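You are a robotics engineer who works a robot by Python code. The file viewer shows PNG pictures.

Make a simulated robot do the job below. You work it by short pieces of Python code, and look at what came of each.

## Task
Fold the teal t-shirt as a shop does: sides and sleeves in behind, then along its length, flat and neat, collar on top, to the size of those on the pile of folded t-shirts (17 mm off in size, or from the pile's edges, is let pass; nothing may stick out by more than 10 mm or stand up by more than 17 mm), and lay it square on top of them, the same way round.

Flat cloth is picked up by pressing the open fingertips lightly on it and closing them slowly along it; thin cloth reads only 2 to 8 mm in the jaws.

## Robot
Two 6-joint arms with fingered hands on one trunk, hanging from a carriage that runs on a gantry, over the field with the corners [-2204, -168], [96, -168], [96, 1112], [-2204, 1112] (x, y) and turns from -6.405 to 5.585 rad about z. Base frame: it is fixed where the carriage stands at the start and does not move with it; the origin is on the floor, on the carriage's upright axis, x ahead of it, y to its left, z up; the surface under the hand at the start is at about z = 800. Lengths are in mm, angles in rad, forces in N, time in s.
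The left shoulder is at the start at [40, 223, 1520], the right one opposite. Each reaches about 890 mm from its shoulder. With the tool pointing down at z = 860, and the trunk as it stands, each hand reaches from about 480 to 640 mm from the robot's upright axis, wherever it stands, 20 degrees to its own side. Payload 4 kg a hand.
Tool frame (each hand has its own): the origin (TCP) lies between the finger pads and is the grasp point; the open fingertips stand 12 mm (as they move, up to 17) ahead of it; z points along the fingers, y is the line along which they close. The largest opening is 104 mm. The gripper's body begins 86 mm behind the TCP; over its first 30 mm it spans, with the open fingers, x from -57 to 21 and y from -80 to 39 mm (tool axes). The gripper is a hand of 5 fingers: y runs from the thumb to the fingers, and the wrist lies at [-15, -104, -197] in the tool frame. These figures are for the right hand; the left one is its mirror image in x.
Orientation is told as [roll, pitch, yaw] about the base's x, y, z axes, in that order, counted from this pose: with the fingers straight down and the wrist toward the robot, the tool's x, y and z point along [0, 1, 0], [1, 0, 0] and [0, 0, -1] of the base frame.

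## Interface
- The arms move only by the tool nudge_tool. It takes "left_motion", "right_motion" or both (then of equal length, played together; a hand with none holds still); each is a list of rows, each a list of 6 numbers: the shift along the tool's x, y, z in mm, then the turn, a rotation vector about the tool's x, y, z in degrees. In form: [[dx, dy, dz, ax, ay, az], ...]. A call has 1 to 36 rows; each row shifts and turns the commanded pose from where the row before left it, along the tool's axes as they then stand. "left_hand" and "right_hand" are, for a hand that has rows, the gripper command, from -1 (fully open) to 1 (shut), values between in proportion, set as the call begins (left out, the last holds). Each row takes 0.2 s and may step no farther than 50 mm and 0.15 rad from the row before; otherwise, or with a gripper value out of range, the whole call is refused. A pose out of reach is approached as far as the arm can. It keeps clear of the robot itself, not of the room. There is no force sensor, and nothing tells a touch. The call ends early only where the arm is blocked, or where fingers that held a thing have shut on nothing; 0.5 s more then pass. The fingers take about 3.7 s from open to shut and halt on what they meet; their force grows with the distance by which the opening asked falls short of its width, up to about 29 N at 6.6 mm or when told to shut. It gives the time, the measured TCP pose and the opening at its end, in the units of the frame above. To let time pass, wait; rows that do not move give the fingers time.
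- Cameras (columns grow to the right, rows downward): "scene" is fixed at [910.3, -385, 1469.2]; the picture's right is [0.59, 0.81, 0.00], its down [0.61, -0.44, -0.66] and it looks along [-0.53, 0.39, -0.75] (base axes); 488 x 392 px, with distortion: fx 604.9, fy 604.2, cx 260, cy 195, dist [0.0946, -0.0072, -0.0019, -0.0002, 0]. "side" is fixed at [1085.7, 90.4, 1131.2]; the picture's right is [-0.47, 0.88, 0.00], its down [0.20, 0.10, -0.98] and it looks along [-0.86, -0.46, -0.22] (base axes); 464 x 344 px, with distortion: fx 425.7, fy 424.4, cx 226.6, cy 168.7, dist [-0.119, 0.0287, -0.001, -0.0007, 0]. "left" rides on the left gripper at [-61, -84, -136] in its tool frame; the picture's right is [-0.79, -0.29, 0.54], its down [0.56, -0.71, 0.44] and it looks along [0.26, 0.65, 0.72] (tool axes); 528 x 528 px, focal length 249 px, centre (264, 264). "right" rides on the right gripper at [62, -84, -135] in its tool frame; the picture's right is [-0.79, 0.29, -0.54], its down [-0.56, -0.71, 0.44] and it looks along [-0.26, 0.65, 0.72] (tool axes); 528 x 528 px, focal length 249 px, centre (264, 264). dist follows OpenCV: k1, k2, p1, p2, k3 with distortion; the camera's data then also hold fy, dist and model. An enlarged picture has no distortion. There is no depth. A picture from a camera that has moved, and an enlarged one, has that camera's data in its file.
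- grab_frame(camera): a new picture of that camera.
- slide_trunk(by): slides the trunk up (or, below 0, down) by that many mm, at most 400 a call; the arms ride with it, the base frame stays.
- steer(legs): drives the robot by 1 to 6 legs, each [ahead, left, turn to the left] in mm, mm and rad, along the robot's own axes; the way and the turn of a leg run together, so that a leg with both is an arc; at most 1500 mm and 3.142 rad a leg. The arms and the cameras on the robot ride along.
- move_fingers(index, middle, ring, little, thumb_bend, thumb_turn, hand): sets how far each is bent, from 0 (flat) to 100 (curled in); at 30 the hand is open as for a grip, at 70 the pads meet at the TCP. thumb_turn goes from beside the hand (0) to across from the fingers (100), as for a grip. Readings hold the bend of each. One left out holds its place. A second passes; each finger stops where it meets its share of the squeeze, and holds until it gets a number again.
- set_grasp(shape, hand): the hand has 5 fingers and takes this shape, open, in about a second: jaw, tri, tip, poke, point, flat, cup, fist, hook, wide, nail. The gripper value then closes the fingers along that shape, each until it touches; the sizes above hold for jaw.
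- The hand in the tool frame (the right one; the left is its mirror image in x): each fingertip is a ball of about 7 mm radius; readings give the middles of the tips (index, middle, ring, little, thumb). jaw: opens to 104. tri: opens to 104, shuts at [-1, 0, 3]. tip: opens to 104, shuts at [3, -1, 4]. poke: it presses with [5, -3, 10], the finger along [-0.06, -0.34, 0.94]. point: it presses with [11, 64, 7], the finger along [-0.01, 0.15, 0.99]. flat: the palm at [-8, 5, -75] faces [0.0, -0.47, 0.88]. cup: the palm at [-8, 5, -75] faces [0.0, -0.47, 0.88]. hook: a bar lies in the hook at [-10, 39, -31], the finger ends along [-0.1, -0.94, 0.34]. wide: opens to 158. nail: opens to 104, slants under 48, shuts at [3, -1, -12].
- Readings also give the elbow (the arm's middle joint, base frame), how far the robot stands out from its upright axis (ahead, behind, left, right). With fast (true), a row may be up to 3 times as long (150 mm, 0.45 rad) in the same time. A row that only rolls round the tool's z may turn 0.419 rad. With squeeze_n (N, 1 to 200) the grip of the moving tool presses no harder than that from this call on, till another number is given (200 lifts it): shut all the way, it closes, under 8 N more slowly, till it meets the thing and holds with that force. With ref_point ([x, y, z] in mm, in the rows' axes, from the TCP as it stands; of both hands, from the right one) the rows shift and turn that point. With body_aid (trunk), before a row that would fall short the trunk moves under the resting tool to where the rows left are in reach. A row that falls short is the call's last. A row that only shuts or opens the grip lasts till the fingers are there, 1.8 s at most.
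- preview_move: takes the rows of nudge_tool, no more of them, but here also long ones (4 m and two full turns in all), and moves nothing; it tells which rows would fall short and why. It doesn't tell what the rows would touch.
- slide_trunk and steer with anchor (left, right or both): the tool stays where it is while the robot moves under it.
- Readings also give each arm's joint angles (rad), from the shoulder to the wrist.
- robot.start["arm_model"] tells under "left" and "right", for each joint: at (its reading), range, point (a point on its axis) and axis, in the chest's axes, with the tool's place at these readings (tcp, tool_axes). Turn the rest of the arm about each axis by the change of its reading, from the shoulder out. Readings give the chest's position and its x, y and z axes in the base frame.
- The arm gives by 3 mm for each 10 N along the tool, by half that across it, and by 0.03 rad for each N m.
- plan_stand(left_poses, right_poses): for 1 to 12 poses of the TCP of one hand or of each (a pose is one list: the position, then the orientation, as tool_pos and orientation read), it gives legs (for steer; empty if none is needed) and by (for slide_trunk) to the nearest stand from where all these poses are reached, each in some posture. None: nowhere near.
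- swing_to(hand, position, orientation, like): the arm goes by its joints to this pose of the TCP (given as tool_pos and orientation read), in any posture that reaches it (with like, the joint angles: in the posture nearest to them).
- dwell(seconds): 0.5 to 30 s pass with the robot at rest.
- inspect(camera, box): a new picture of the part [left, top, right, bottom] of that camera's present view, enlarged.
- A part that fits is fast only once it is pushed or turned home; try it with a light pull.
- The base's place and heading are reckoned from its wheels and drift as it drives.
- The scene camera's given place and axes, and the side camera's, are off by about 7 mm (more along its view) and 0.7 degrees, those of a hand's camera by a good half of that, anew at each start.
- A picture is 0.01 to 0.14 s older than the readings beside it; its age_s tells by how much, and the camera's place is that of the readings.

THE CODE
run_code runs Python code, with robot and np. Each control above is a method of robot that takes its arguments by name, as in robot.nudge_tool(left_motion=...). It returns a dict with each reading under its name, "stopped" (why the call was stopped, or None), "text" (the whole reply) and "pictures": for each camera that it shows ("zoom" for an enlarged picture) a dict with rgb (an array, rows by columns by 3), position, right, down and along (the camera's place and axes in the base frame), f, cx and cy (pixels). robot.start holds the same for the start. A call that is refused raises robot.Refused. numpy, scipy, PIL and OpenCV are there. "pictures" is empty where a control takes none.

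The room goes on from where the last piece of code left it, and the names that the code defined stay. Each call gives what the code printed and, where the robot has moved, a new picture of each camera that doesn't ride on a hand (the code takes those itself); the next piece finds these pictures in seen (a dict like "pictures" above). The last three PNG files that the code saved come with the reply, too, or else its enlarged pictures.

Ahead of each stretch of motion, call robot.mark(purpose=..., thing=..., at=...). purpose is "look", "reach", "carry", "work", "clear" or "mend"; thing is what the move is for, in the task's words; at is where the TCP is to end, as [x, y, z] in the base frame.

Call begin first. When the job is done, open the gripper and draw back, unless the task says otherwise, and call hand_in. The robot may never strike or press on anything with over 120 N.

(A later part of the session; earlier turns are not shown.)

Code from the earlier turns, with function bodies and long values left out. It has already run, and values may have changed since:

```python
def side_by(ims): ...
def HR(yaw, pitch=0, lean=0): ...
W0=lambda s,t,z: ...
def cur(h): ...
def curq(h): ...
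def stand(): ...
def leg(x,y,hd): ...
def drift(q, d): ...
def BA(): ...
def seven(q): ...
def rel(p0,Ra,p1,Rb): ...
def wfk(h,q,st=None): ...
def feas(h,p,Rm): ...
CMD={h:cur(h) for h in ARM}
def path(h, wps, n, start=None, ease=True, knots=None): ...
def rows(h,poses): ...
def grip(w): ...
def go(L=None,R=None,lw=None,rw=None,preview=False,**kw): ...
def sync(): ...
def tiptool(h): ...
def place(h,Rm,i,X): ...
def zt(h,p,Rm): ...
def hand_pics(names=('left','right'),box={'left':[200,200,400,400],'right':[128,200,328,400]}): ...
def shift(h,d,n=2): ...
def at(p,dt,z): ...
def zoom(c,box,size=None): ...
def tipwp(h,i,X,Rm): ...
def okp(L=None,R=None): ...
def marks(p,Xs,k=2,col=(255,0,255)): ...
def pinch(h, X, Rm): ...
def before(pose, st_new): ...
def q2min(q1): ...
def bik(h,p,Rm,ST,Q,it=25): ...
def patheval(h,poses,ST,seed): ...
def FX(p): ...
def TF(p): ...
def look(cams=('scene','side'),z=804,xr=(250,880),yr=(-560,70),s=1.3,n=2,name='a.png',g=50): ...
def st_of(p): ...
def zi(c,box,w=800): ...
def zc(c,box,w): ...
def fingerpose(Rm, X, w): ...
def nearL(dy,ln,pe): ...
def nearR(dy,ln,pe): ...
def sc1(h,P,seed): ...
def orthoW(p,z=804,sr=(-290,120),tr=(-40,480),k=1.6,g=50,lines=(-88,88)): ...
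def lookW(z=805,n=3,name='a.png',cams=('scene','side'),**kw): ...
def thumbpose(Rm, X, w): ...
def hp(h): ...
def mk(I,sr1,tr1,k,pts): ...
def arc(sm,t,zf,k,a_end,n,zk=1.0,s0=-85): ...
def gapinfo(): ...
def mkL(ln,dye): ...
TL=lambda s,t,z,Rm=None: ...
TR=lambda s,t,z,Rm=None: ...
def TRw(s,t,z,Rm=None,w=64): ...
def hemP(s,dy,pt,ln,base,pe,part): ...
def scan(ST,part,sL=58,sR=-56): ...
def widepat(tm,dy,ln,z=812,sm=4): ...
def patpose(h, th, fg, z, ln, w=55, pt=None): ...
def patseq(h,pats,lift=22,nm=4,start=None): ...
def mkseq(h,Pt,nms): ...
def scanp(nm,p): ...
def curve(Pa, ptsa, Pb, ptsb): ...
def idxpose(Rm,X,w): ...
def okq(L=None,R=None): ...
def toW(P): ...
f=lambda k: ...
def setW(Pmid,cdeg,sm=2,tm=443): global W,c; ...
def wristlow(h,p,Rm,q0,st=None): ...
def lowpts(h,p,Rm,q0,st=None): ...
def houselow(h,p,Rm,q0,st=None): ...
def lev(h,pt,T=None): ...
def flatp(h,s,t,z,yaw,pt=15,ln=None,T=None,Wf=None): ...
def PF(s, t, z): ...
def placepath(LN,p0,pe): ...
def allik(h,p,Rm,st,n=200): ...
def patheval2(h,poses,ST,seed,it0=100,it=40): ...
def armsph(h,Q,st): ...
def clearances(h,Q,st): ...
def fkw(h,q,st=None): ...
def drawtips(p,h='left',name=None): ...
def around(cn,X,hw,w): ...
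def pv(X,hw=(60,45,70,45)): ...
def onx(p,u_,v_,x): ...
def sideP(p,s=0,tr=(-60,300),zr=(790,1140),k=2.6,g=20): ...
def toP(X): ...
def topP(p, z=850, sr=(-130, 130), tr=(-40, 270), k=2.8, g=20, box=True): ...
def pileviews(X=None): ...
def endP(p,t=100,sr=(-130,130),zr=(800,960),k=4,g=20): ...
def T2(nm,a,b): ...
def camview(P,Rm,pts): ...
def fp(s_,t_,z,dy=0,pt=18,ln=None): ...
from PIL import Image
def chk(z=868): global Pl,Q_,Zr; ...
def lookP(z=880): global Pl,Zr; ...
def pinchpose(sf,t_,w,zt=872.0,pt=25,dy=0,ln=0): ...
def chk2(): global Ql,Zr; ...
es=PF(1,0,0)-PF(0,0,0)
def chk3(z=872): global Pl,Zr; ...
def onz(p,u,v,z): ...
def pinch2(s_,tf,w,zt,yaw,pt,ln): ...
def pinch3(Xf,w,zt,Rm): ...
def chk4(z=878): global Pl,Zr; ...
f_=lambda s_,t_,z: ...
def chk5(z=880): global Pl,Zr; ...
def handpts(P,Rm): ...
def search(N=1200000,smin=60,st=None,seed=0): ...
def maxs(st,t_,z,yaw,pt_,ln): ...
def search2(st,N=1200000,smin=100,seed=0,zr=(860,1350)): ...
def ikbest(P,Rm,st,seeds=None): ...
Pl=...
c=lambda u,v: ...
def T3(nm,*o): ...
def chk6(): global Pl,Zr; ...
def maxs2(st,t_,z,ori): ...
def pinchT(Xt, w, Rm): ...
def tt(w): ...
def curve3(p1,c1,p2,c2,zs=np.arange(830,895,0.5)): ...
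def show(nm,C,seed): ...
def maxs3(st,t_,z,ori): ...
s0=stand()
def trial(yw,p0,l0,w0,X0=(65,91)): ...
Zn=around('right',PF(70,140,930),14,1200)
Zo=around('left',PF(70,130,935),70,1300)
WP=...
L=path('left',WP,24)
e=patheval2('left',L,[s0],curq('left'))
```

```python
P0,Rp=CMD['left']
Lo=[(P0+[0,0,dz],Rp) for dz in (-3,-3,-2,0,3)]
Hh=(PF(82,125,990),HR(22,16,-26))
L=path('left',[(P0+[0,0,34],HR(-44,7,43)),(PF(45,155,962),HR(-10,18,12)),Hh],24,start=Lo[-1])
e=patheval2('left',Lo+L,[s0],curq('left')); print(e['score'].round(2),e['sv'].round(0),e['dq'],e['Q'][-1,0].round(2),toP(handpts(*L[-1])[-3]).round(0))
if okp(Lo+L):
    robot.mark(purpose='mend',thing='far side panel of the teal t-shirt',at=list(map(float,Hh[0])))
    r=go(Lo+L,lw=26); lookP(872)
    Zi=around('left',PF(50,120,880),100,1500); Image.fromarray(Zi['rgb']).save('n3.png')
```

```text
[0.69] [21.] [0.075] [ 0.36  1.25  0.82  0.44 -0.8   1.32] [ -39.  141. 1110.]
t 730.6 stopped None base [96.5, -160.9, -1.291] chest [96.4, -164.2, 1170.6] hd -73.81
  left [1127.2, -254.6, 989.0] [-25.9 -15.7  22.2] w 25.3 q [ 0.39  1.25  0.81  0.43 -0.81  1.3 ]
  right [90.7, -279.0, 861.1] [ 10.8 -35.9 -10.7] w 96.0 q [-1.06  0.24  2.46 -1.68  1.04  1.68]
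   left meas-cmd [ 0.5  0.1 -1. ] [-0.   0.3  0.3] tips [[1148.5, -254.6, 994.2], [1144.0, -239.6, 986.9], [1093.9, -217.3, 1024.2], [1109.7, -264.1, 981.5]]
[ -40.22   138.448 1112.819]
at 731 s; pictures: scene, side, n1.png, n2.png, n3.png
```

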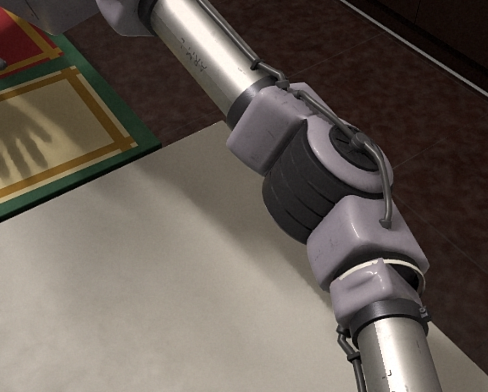

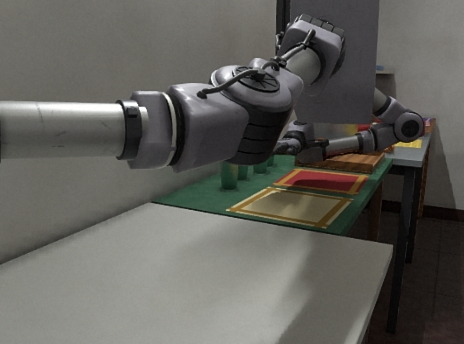

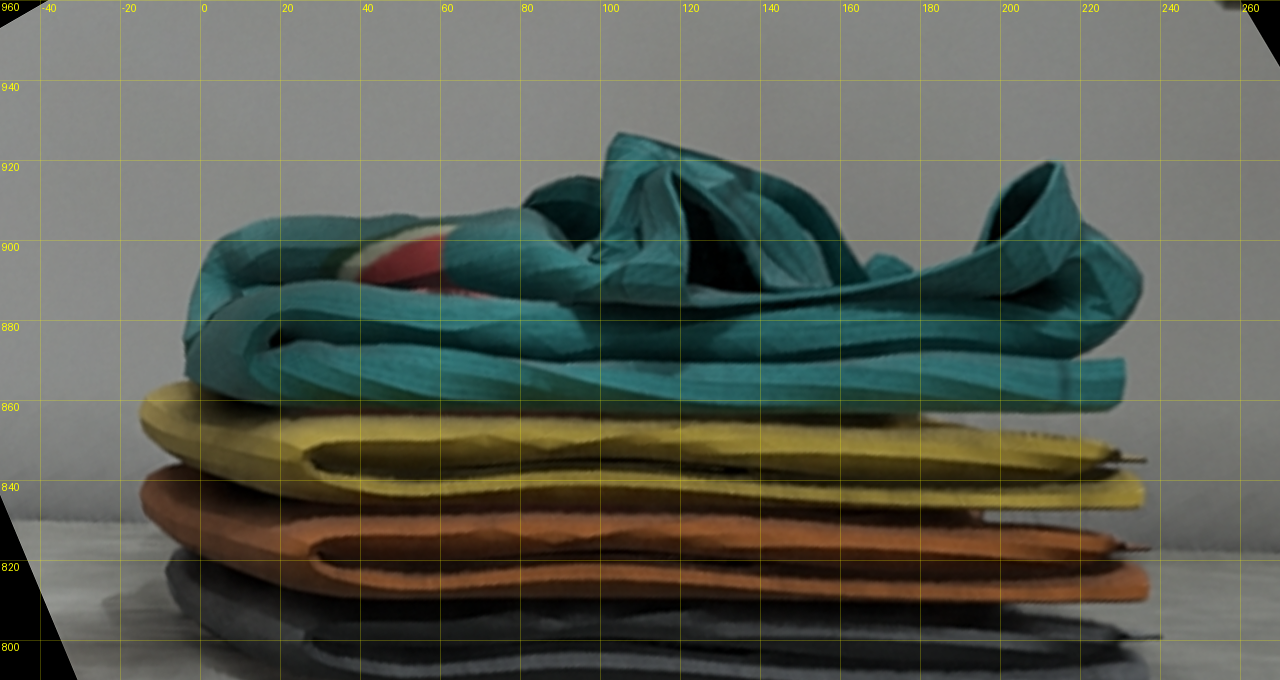

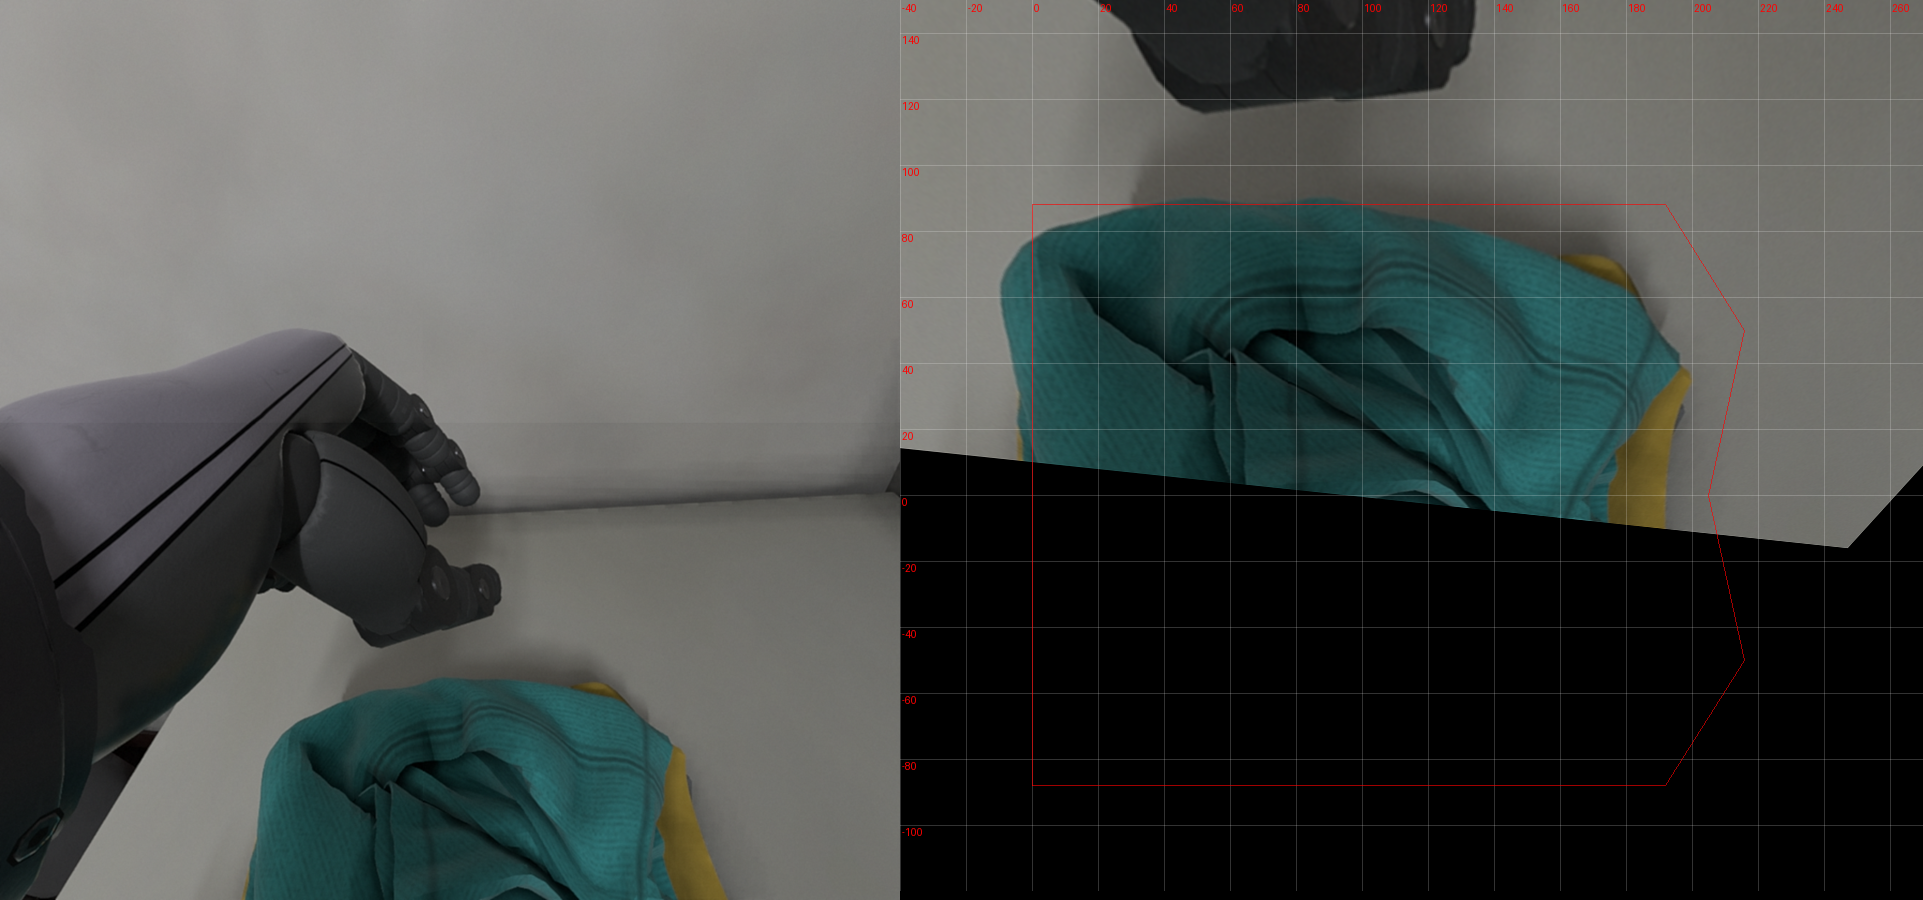

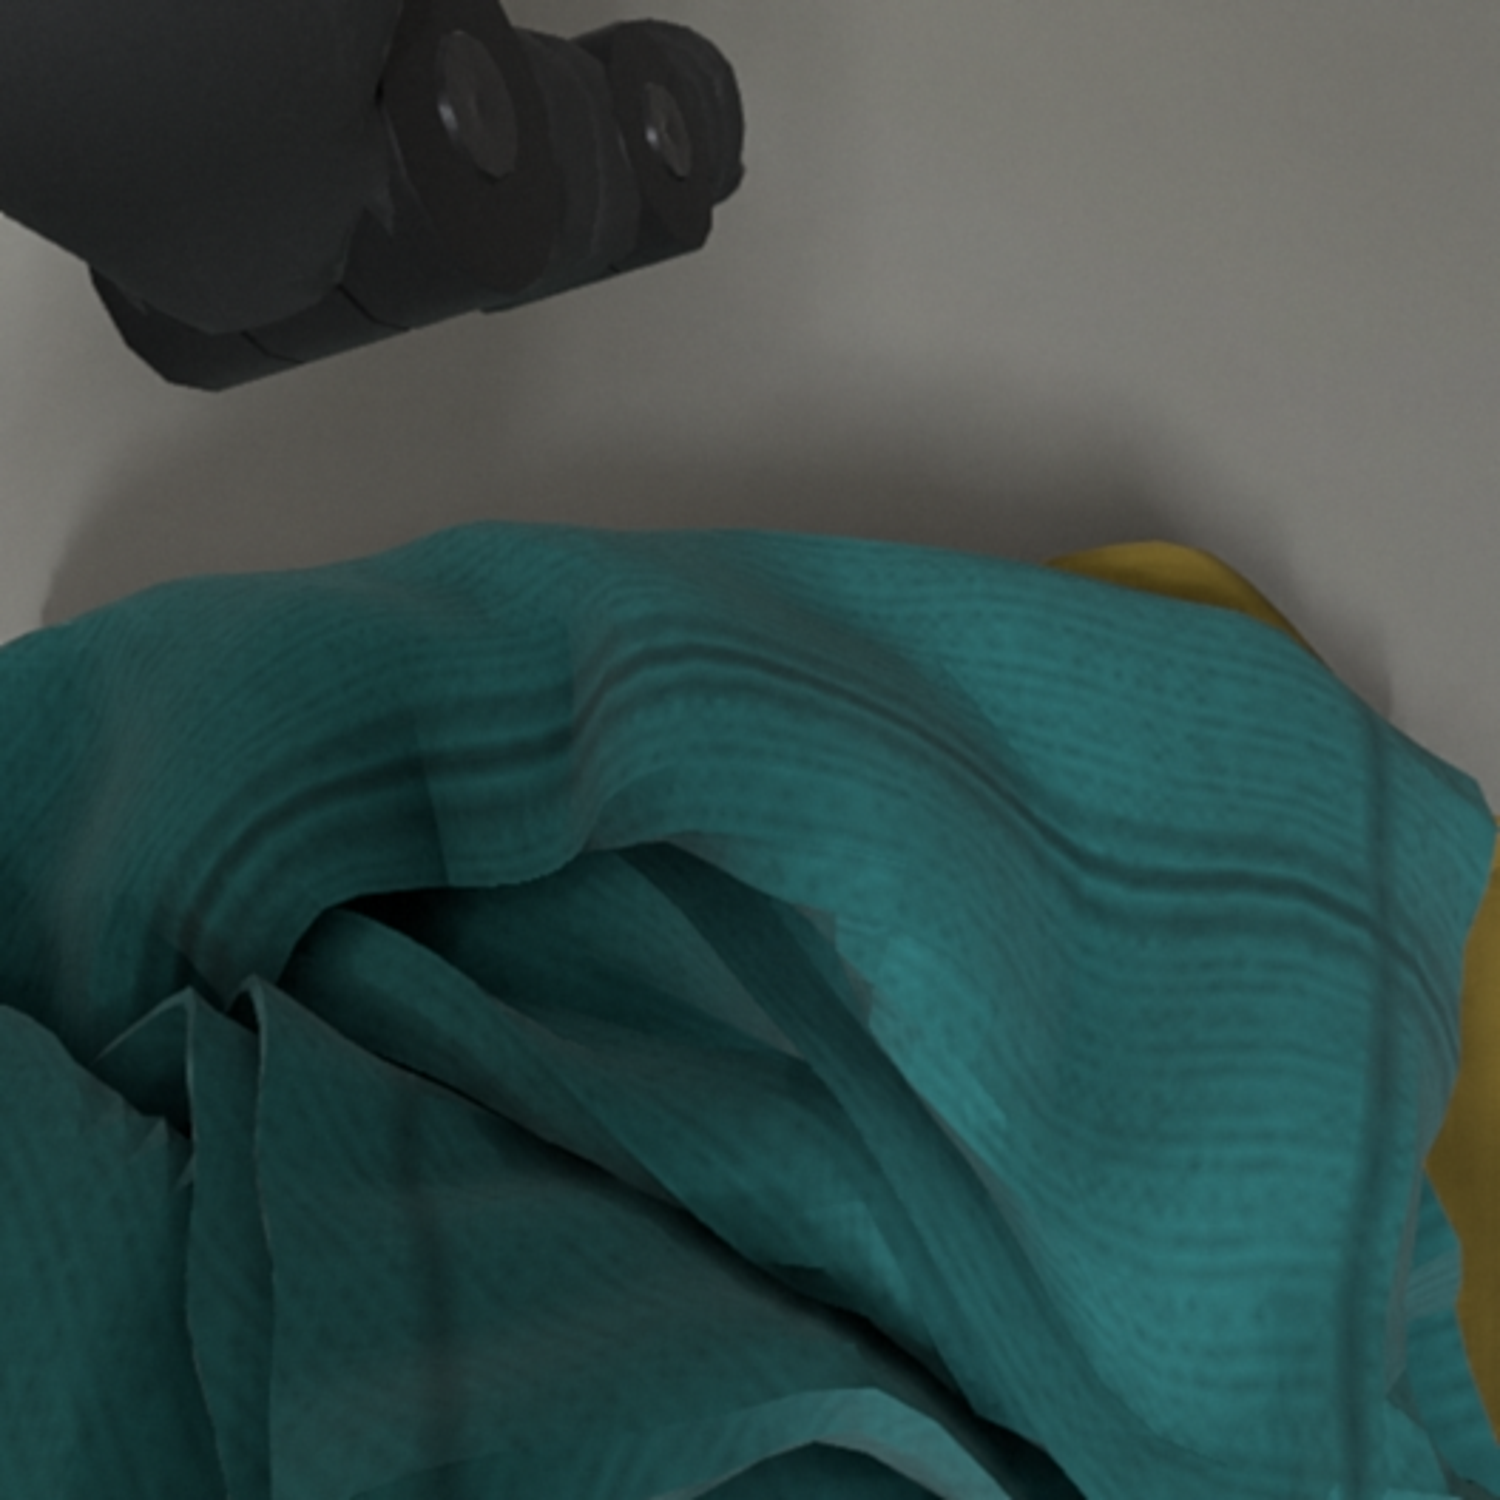

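```python
Pq=Pl
Hh=(PF(66,95,942),HR(17,16,-8))
L=path('left',[Hh],10)
e=patheval2('left',L,[s0],curq('left')); print(e['score'].round(2),e['sv'].round(0),e['dq'],e['Q'][-1,0].round(2),toP(handpts(*L[-1])[-3]).round(0))
if okp(L):
    robot.mark(purpose='mend',thing='far side panel of the teal t-shirt, its middle',at=list(map(float,PF(55,98,888))))
    r=go(L,lw=30)
    Zp=around('left',PF(45,115,885),110,1500); Image.fromarray(Zp['rgb']).save('n1.png')
```

```text
[0.69] [21.] [0.021] [ 0.36  1.2   0.82  0.33 -0.96  1.16] [ -50.  146. 1056.]
t 733.0 stopped None base [96.5, -160.9, -1.291] chest [96.3, -164.1, 1170.6] hd -73.81
  left [1105.3, -227.9, 940.8] [ -8.1 -16.1  17.3] w 29.1 q [ 0.36  1.2   0.81  0.32 -0.96  1.16]
  right [90.6, -278.8, 861.1] [ 10.8 -35.9 -10.7] w 96.0 q [-1.06  0.24  2.46 -1.68  1.04  1.68]
   left meas-cmd [ 0.6  0.9 -1.2] [-0.  -0.1  0.3] tips [[1128.8, -227.9, 944.0], [1124.1, -211.9, 941.5], [1075.9, -202.4, 987.9], [1085.2, -234.0, 931.4]]
at 733 s; pictures: scene, side, n1.png
```

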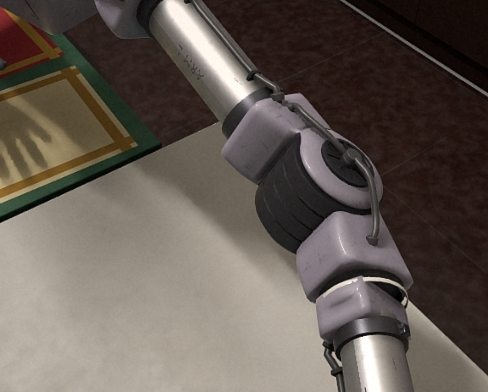

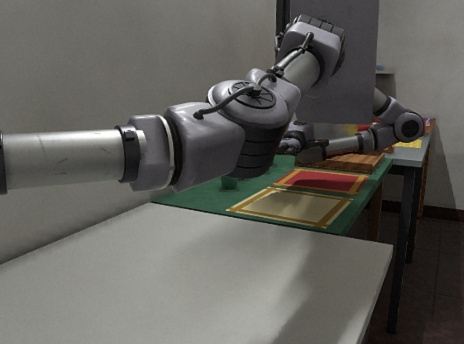

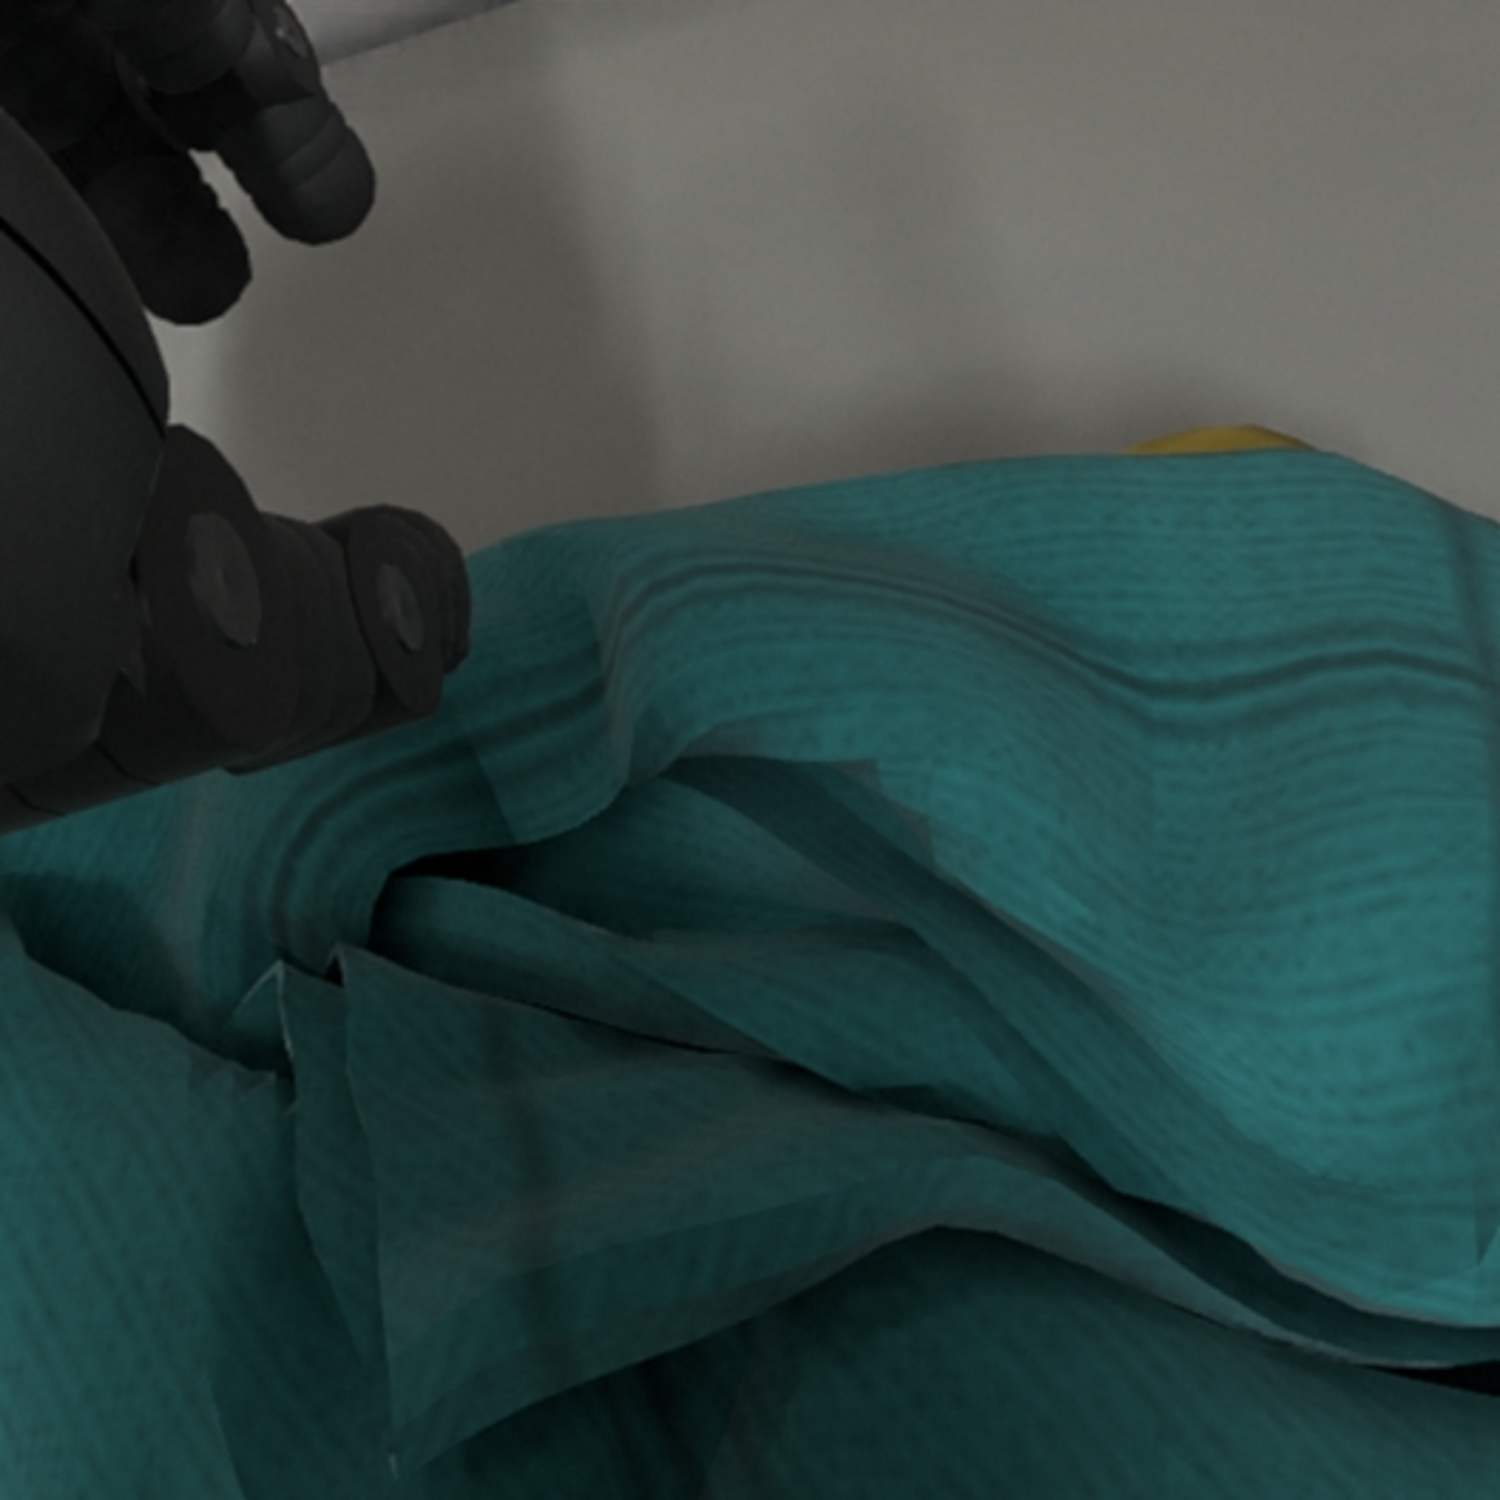

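```python
T3('edge kink',(Zi,447,885),(Zp,520,843)); T3('edge cross',(Zi,578,855),(Zp,628,780)); T3('edge2',(Zi,833,912),(Zp,877,762)); T3('edge3',(Zi,872,1025),(Zp,936,866))
T3('cavity end',(Zi,330,905),(Zp,390,877)); T3('seam kink',(Zi,572,735),(Zp,605,685)); T3('seam valley',(Zi,1105,875),(Zp,1150,692)); T3('seam-hem',(Zi,1383,935),(Zp,1484,682))
T3('cuff fold',(Zi,255,978),(Zp,340,945)); T3('cuff fold2',(Zi,190,992),(Zp,280,963)); T3('floor',(Zi,805,1062),(Zp,897,923)); T3('sleeve top',(Zi,875,1390),(Zp,975,1160))
T3('yellow corner',(Zi,1160,543),(Zp,1235,426)); T3('far bulge',(Zi,490,521),(Zp,545,527))
print('seam'); curve3(Zp,[(290,870),(350,795),(450,750),(540,718),(680,585),(760,568),(850,577),(950,600),(1050,645)],Zi,[(190,940),(215,860),(270,812),(350,778),(440,757),(520,745),(572,735),(600,690),(640,660),(700,650),(780,668),(860,700),(950,745),(1030,810),(1105,875)],zs=np.arange(855,930,0.5))
print([onz(Zp,393,1475,z).tolist() for z in (905,912,918)])
```

```text
edge kink [ 47.3  85.6 879.7] [0.4 0.4]
edge cross [ 44.  102.  889.8] [0.3 0.3]
edge2 [ 32.  127.7 899.3] [0.2 0.2]
edge3 [ 24.7 128.8 892.8] [0.1 0.1]
cavity end [ 42.5  75.  891.7] [0.4 0.4]
seam kink [ 56.  102.1 888.6] [0.2 0.2]
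seam valley [ 33.6 153.4 891.8] [0.6 0.6]
seam-hem [ 26.2 177.9 888.7] [0.1 0.1]
cuff fold [ 38.2  66.9 889.8] [0.1 0.1]
cuff fold2 [ 36.9  61.  892.8] [0.1 0.1]
floor [ 26.6 121.5 880.2] [0.4 0.4]
sleeve top [ -2.1 124.3 906.2] [0.1 0.1]
yellow corner [ 80.8 177.4 853.1] [2.1 2.1]
far bulge [ 90.2  93.7 872.7] [2.7 2.7]
seam
    [ 49.8  60.6 887. ] 0.7
    [ 53.2  71.  891. ] 1.1
    [ 56.8  82.2 886.5] 1.0
    [ 57.7  92.9 884.5] 1.2
    [ 58.1 115.4 897.5] 1.0
    [ 54.5 124.4 900.5] 0.9
    [ 50.8 132.4 899. ] 0.3
    [ 47.7 140.2 894. ] 0.3
    [ 44.8 146.9 885. ] 0.5
[[-10.5, 73.0, 905.0], [-12.4, 76.2, 912.0], [-14.0, 79.0, 918.0]]
at 733 s; pictures: none, as the robot has not moved
```

```python
Rm=HR(16,14,-4); w0=29
A2=pinchT((34,99,879),w0,Rm)
Ld=path('left',[(A2[0]+[0,0,18],Rm),A2],10,knots=[0,.6,1])
Lc=[pinchT(X,w,Rm) for X,w in (((36,99,878.6),25),((39,98.8,878.4),19.5),((42,98.6,878.4),14),((45,98.4,878.6),8.5),((47,98.2,879),4))]; Lc+=[Lc[-1]]*4
print(toP(A2[0]+tt(w0)@Rm.T)[[0,1,3]].round(1).tolist(),toP(Lc[-1][0]+tt(4)@Rm.T)[[0,1,3]].round(1).tolist())
P0=Lc[-1][0]
Lu=path('left',[(P0+[0,0,14]-es*5,HR(18,14,-5)),(P0+[0,0,20]-es*20,HR(20,15,-6)),(P0+[0,0,15]-es*33,HR(22,15,-6))],12,start=Lc[-1])
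e=patheval2('left',Ld+Lc+Lu,[s0],curq('left')); print(e['score'].round(2),e['sv'].round(0),e['dq'],e['Q'][-1,0].round(2))
if okp(Ld+Lc+Lu):
    r=go(Ld); Q1=around('left',PF(55,98,885),70,900)
    r=go(Lc,lw=0); gapinfo(); Q2=around('left',PF(55,98,885),70,900)
    side_by([Image.fromarray(Q1['rgb']),Image.fromarray(Q2['rgb'])]).save('n1.png')
```

```text
[[77.5, 103.4, 889.0], [77.0, 85.7, 888.5], [34.0, 99.0, 879.0]] [[66.3, 102.9, 882.9], [65.8, 86.4, 882.5], [47.0, 98.2, 879.0]]
[0.81] [24.] [0.067] [ 0.1   1.21  1.04  0.33 -1.12  1.45]
t 735.3 stopped None base [96.5, -160.9, -1.291] chest [96.4, -164.1, 1170.6] hd -73.81
  left [1095.3, -232.7, 887.3] [ -3.8 -14.   16.2] w 29.1 q [ 0.48  1.08  0.68  0.19 -0.93  1.08]
  right [90.7, -278.7, 861.1] [ 10.8 -35.9 -10.7] w 96.0 q [-1.06  0.24  2.46 -1.68  1.04  1.68]
   left meas-cmd [ 0.6  0.4 -0.2] [0.2 0.1 0.3] tips [[1118.9, -232.9, 889.2], [1114.1, -216.7, 887.9], [1068.6, -210.1, 937.4], [1074.7, -238.3, 878.8]]
t 738.7 stopped None base [96.5, -160.9, -1.291] chest [96.4, -164.1, 1170.6] hd -73.81
  left [1096.1, -231.7, 884.2] [ -3.8 -14.   16.2] w 0.0 q [ 0.48  1.08  0.66  0.18 -0.92  1.08]
  right [90.7, -278.7, 861.1] [ 10.8 -35.9 -10.7] w 96.0 q [-1.06  0.24  2.46 -1.68  1.04  1.68]
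   left meas-cmd [ 0.5  1.2 -0.3] [0.2 0.1 0.3] tips [[1101.8, -236.5, 881.8], [1095.6, -221.4, 880.7], [1068.9, -207.3, 944.7], [1088.1, -233.5, 878.5]]
left thumb-index 14.4 thumb-middle 14.5 0.0
right thumb-index 50.6 thumb-middle 74.8 96.0
at 739 s; pictures: scene, side, n1.png
```

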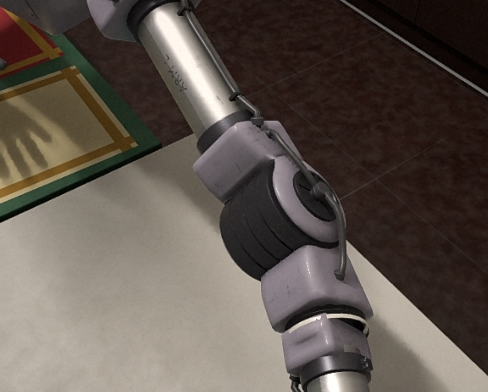

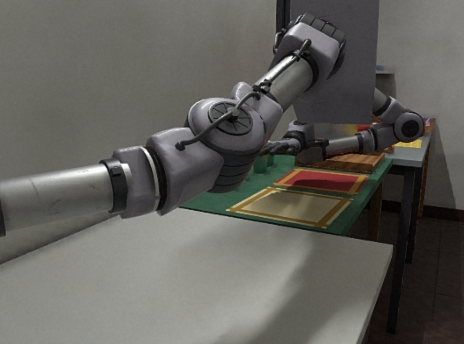

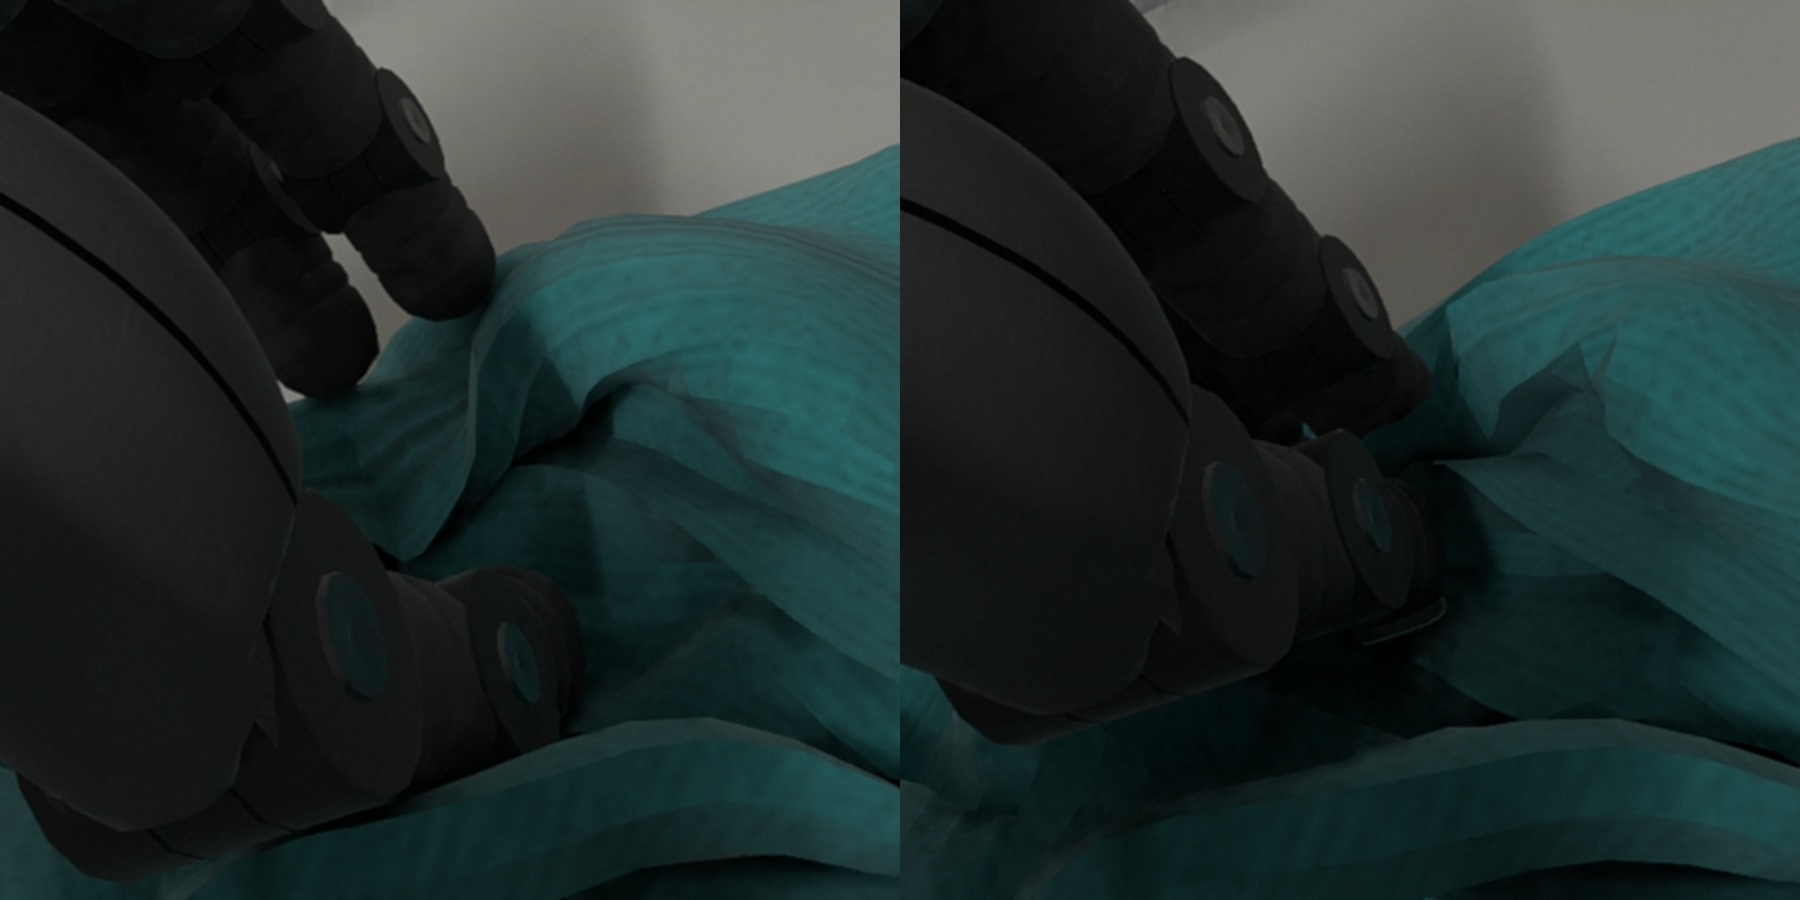

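```python
robot.mark(purpose='mend',thing='far side panel of the teal t-shirt, drawn in',at=list(map(float,Lu[-1][0])))
r=go(Lu); gapinfo(); lookP(872)
Zp2=around('left',PF(45,115,885),130,1400); Image.fromarray(Zp2['rgb']).save('n3.png')
```

```text
t 741.4 stopped None base [96.5, -160.9, -1.291] chest [96.3, -164.1, 1170.6] hd -73.81
  left [1063.7, -238.8, 898.1] [ -6.1 -15.   22.1] w 0.0 q [ 0.09  1.21  1.04  0.33 -1.11  1.46]
  right [90.6, -278.7, 861.1] [ 10.8 -35.9 -10.7] w 96.0 q [-1.06  0.24  2.46 -1.68  1.04  1.68]
   left meas-cmd [ 0.4  1.1 -1.4] [-0.1 -0.   0.1] tips [[1069.9, -243.2, 896.0], [1062.4, -228.7, 894.3], [1032.5, -215.3, 957.0], [1056.1, -241.5, 892.3]]
left thumb-index 14.4 thumb-middle 14.5 0.0
right thumb-index 50.6 thumb-middle 74.8 96.0
[ -86.832  159.89  1017.772]
at 742 s; pictures: scene, side, n1.png, n2.png, n3.png
```

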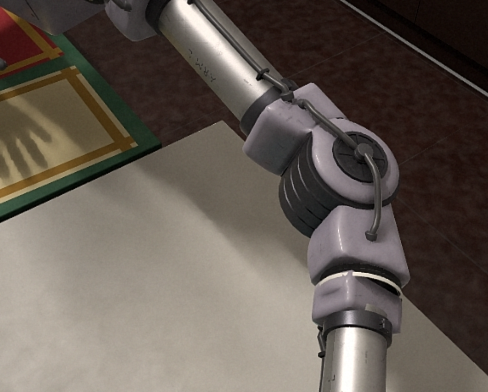

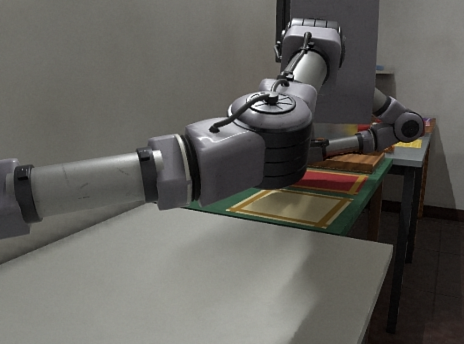

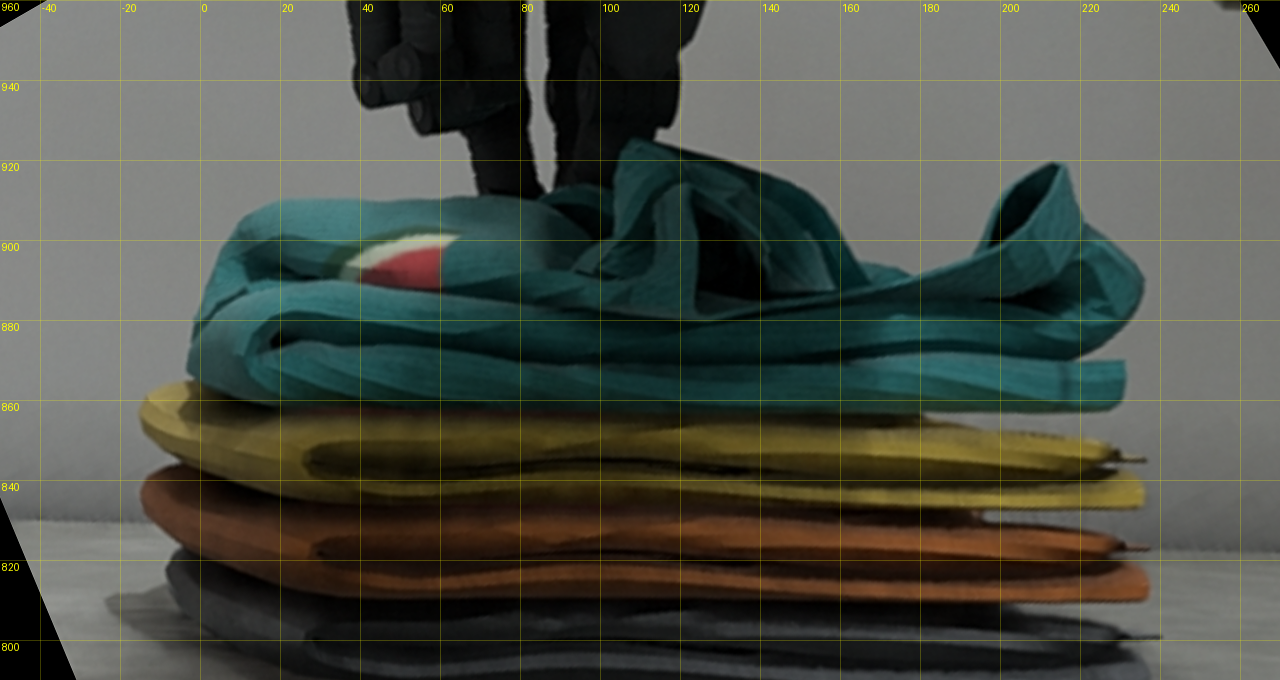

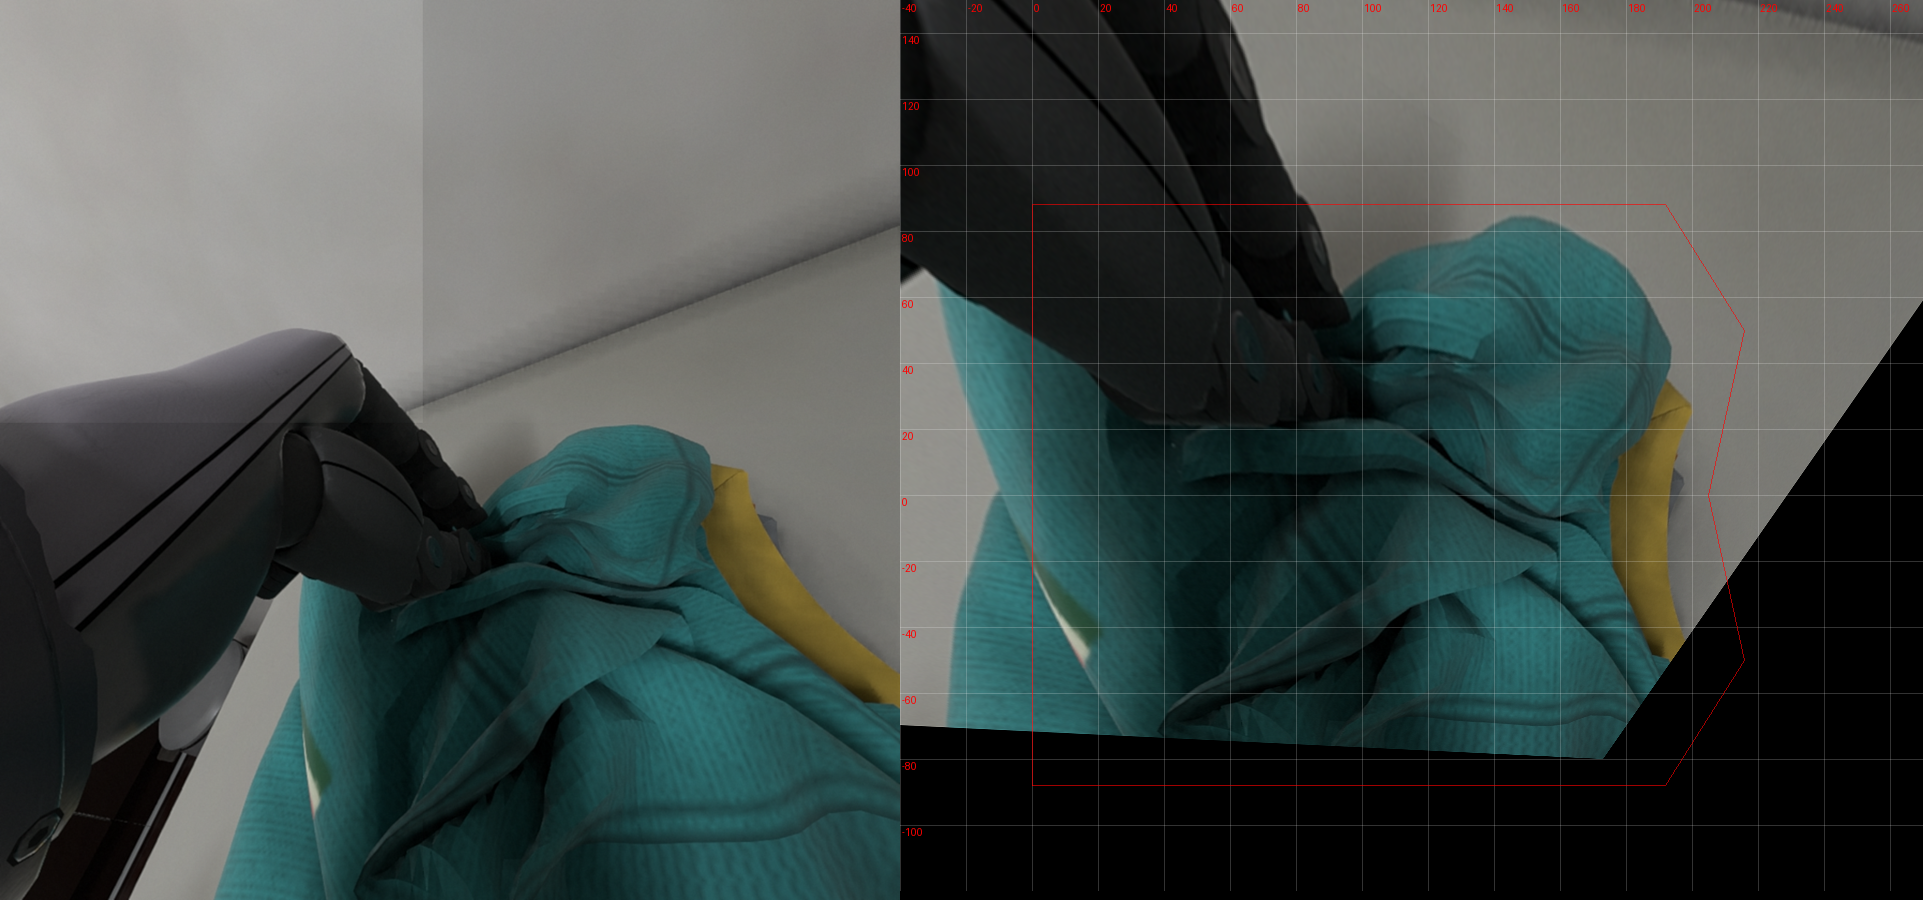

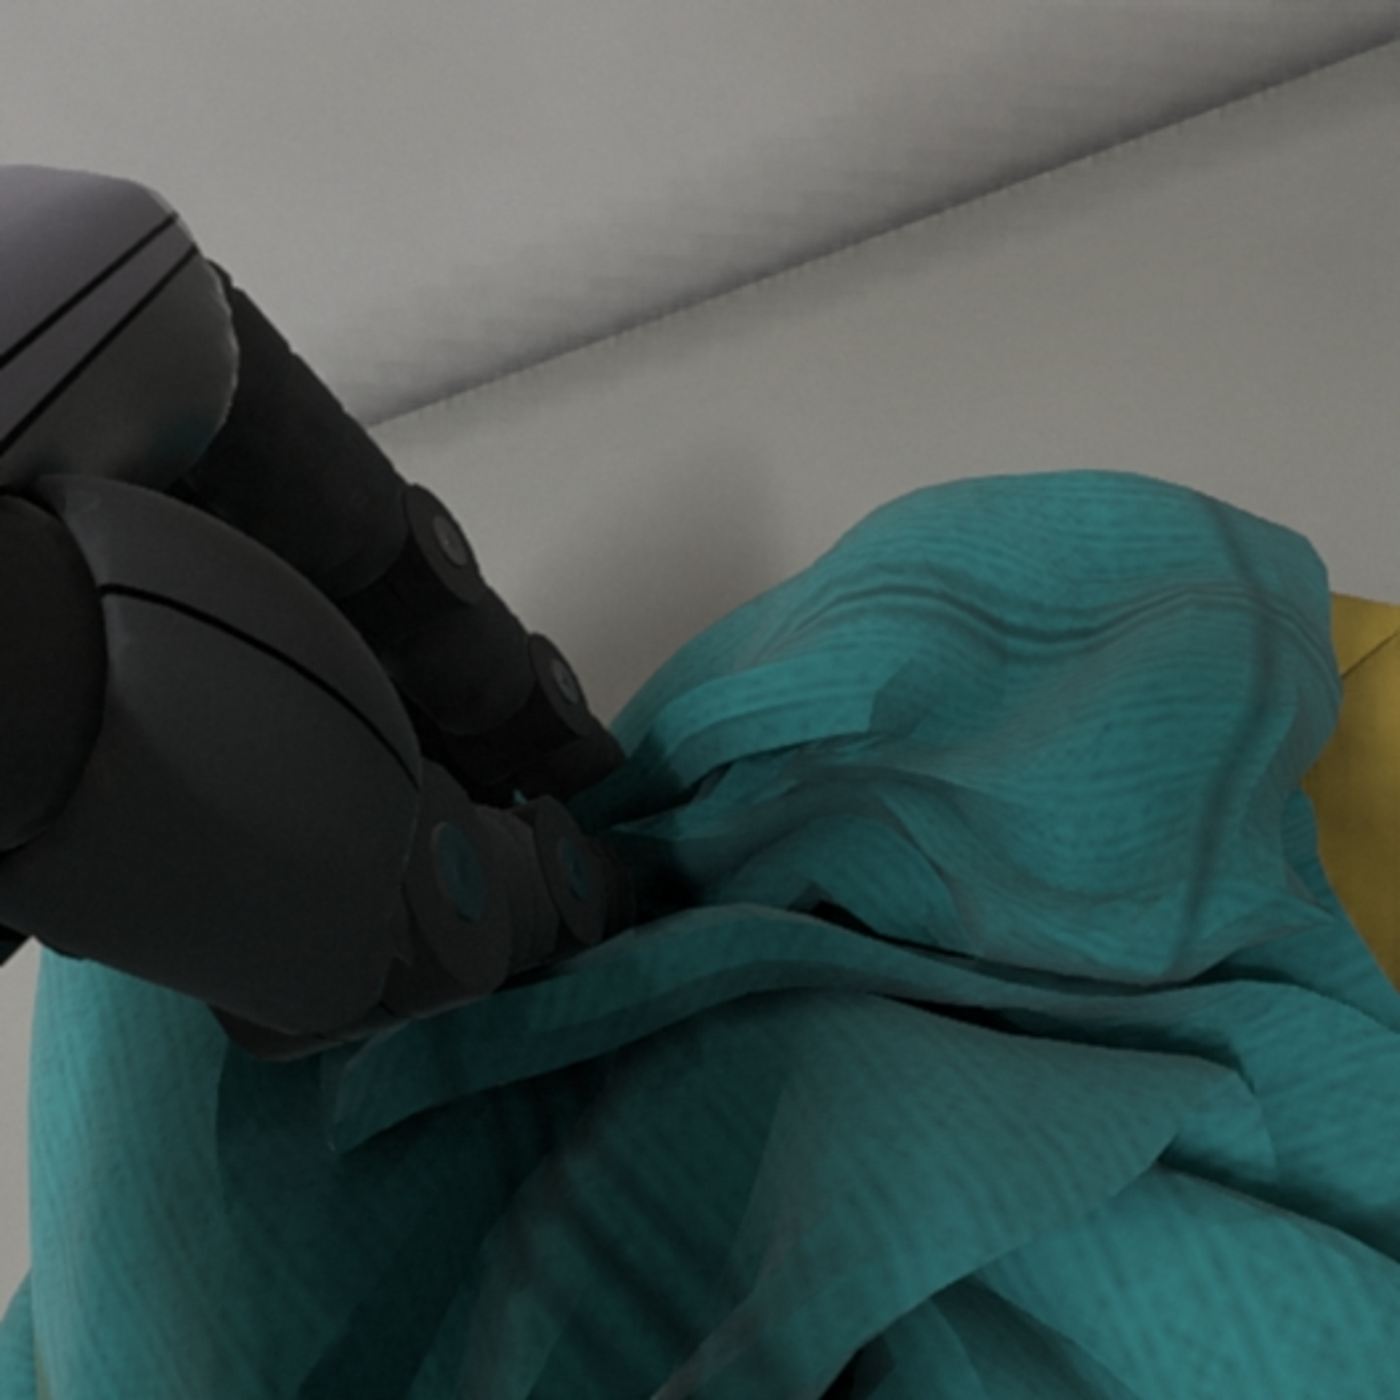

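```python
P0,Rp=CMD['left']; yv=Rp[:,1]
Ld=path('left',[(P0+es*8+[0,0,-9],Rp)],4); P1=Ld[-1][0]
Lo=[(P1+es*d_+[0,0,dz],Rp) for d_,dz in ((1.5,0.5),(4,1.5),(7,3),(9,6))]
Hh=(PF(80,105,995),HR(24,10,-34))
L=path('left',[(Lo[-1][0]+[0,0,32]+es*6,Rp),Hh],16,start=Lo[-1])
e=patheval2('left',Ld+Lo+L,[s0],curq('left')); print(e['score'].round(2),e['sv'].round(0),e['dq'],e['Q'][-1,0].round(2),toP(handpts(*L[-1])[-3]).round(0))
if okp(Ld+Lo+L):
    r=go(Ld)
    robot.mark(purpose='mend',thing='far side panel of the teal t-shirt',at=list(map(float,Hh[0])))
    r=go(Lo+L,lw=24); lookP(872)
    Zi=around('left',PF(45,100,880),105,1500); Image.fromarray(Zi['rgb']).save('n3.png')
```

```text
[-1.] [0.] [0.396] [-0.57  1.68  0.97  1.05 -0.44  1.9 ] [ -31.  102. 1125.]
left hand would fall short: row 18, 19, 20, 23 (row 18: the arm can't take that pose from this posture; short by 6.0 mm and 0.035 rad; another posture of the arm reaches the last pose; with body_aid the robot looks for a place from which the rows are in reach)
left fingertips at the last pose, as now bent (base frame): [[1127.0, -240.0, 995.0], [1122.0, -228.0, 986.0], [1087.0, -185.0, 1032.0], [1078.0, -171.0, 1027.0], [1113.0, -240.0, 988.0]]
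at 742 s; pictures: scene, side
```

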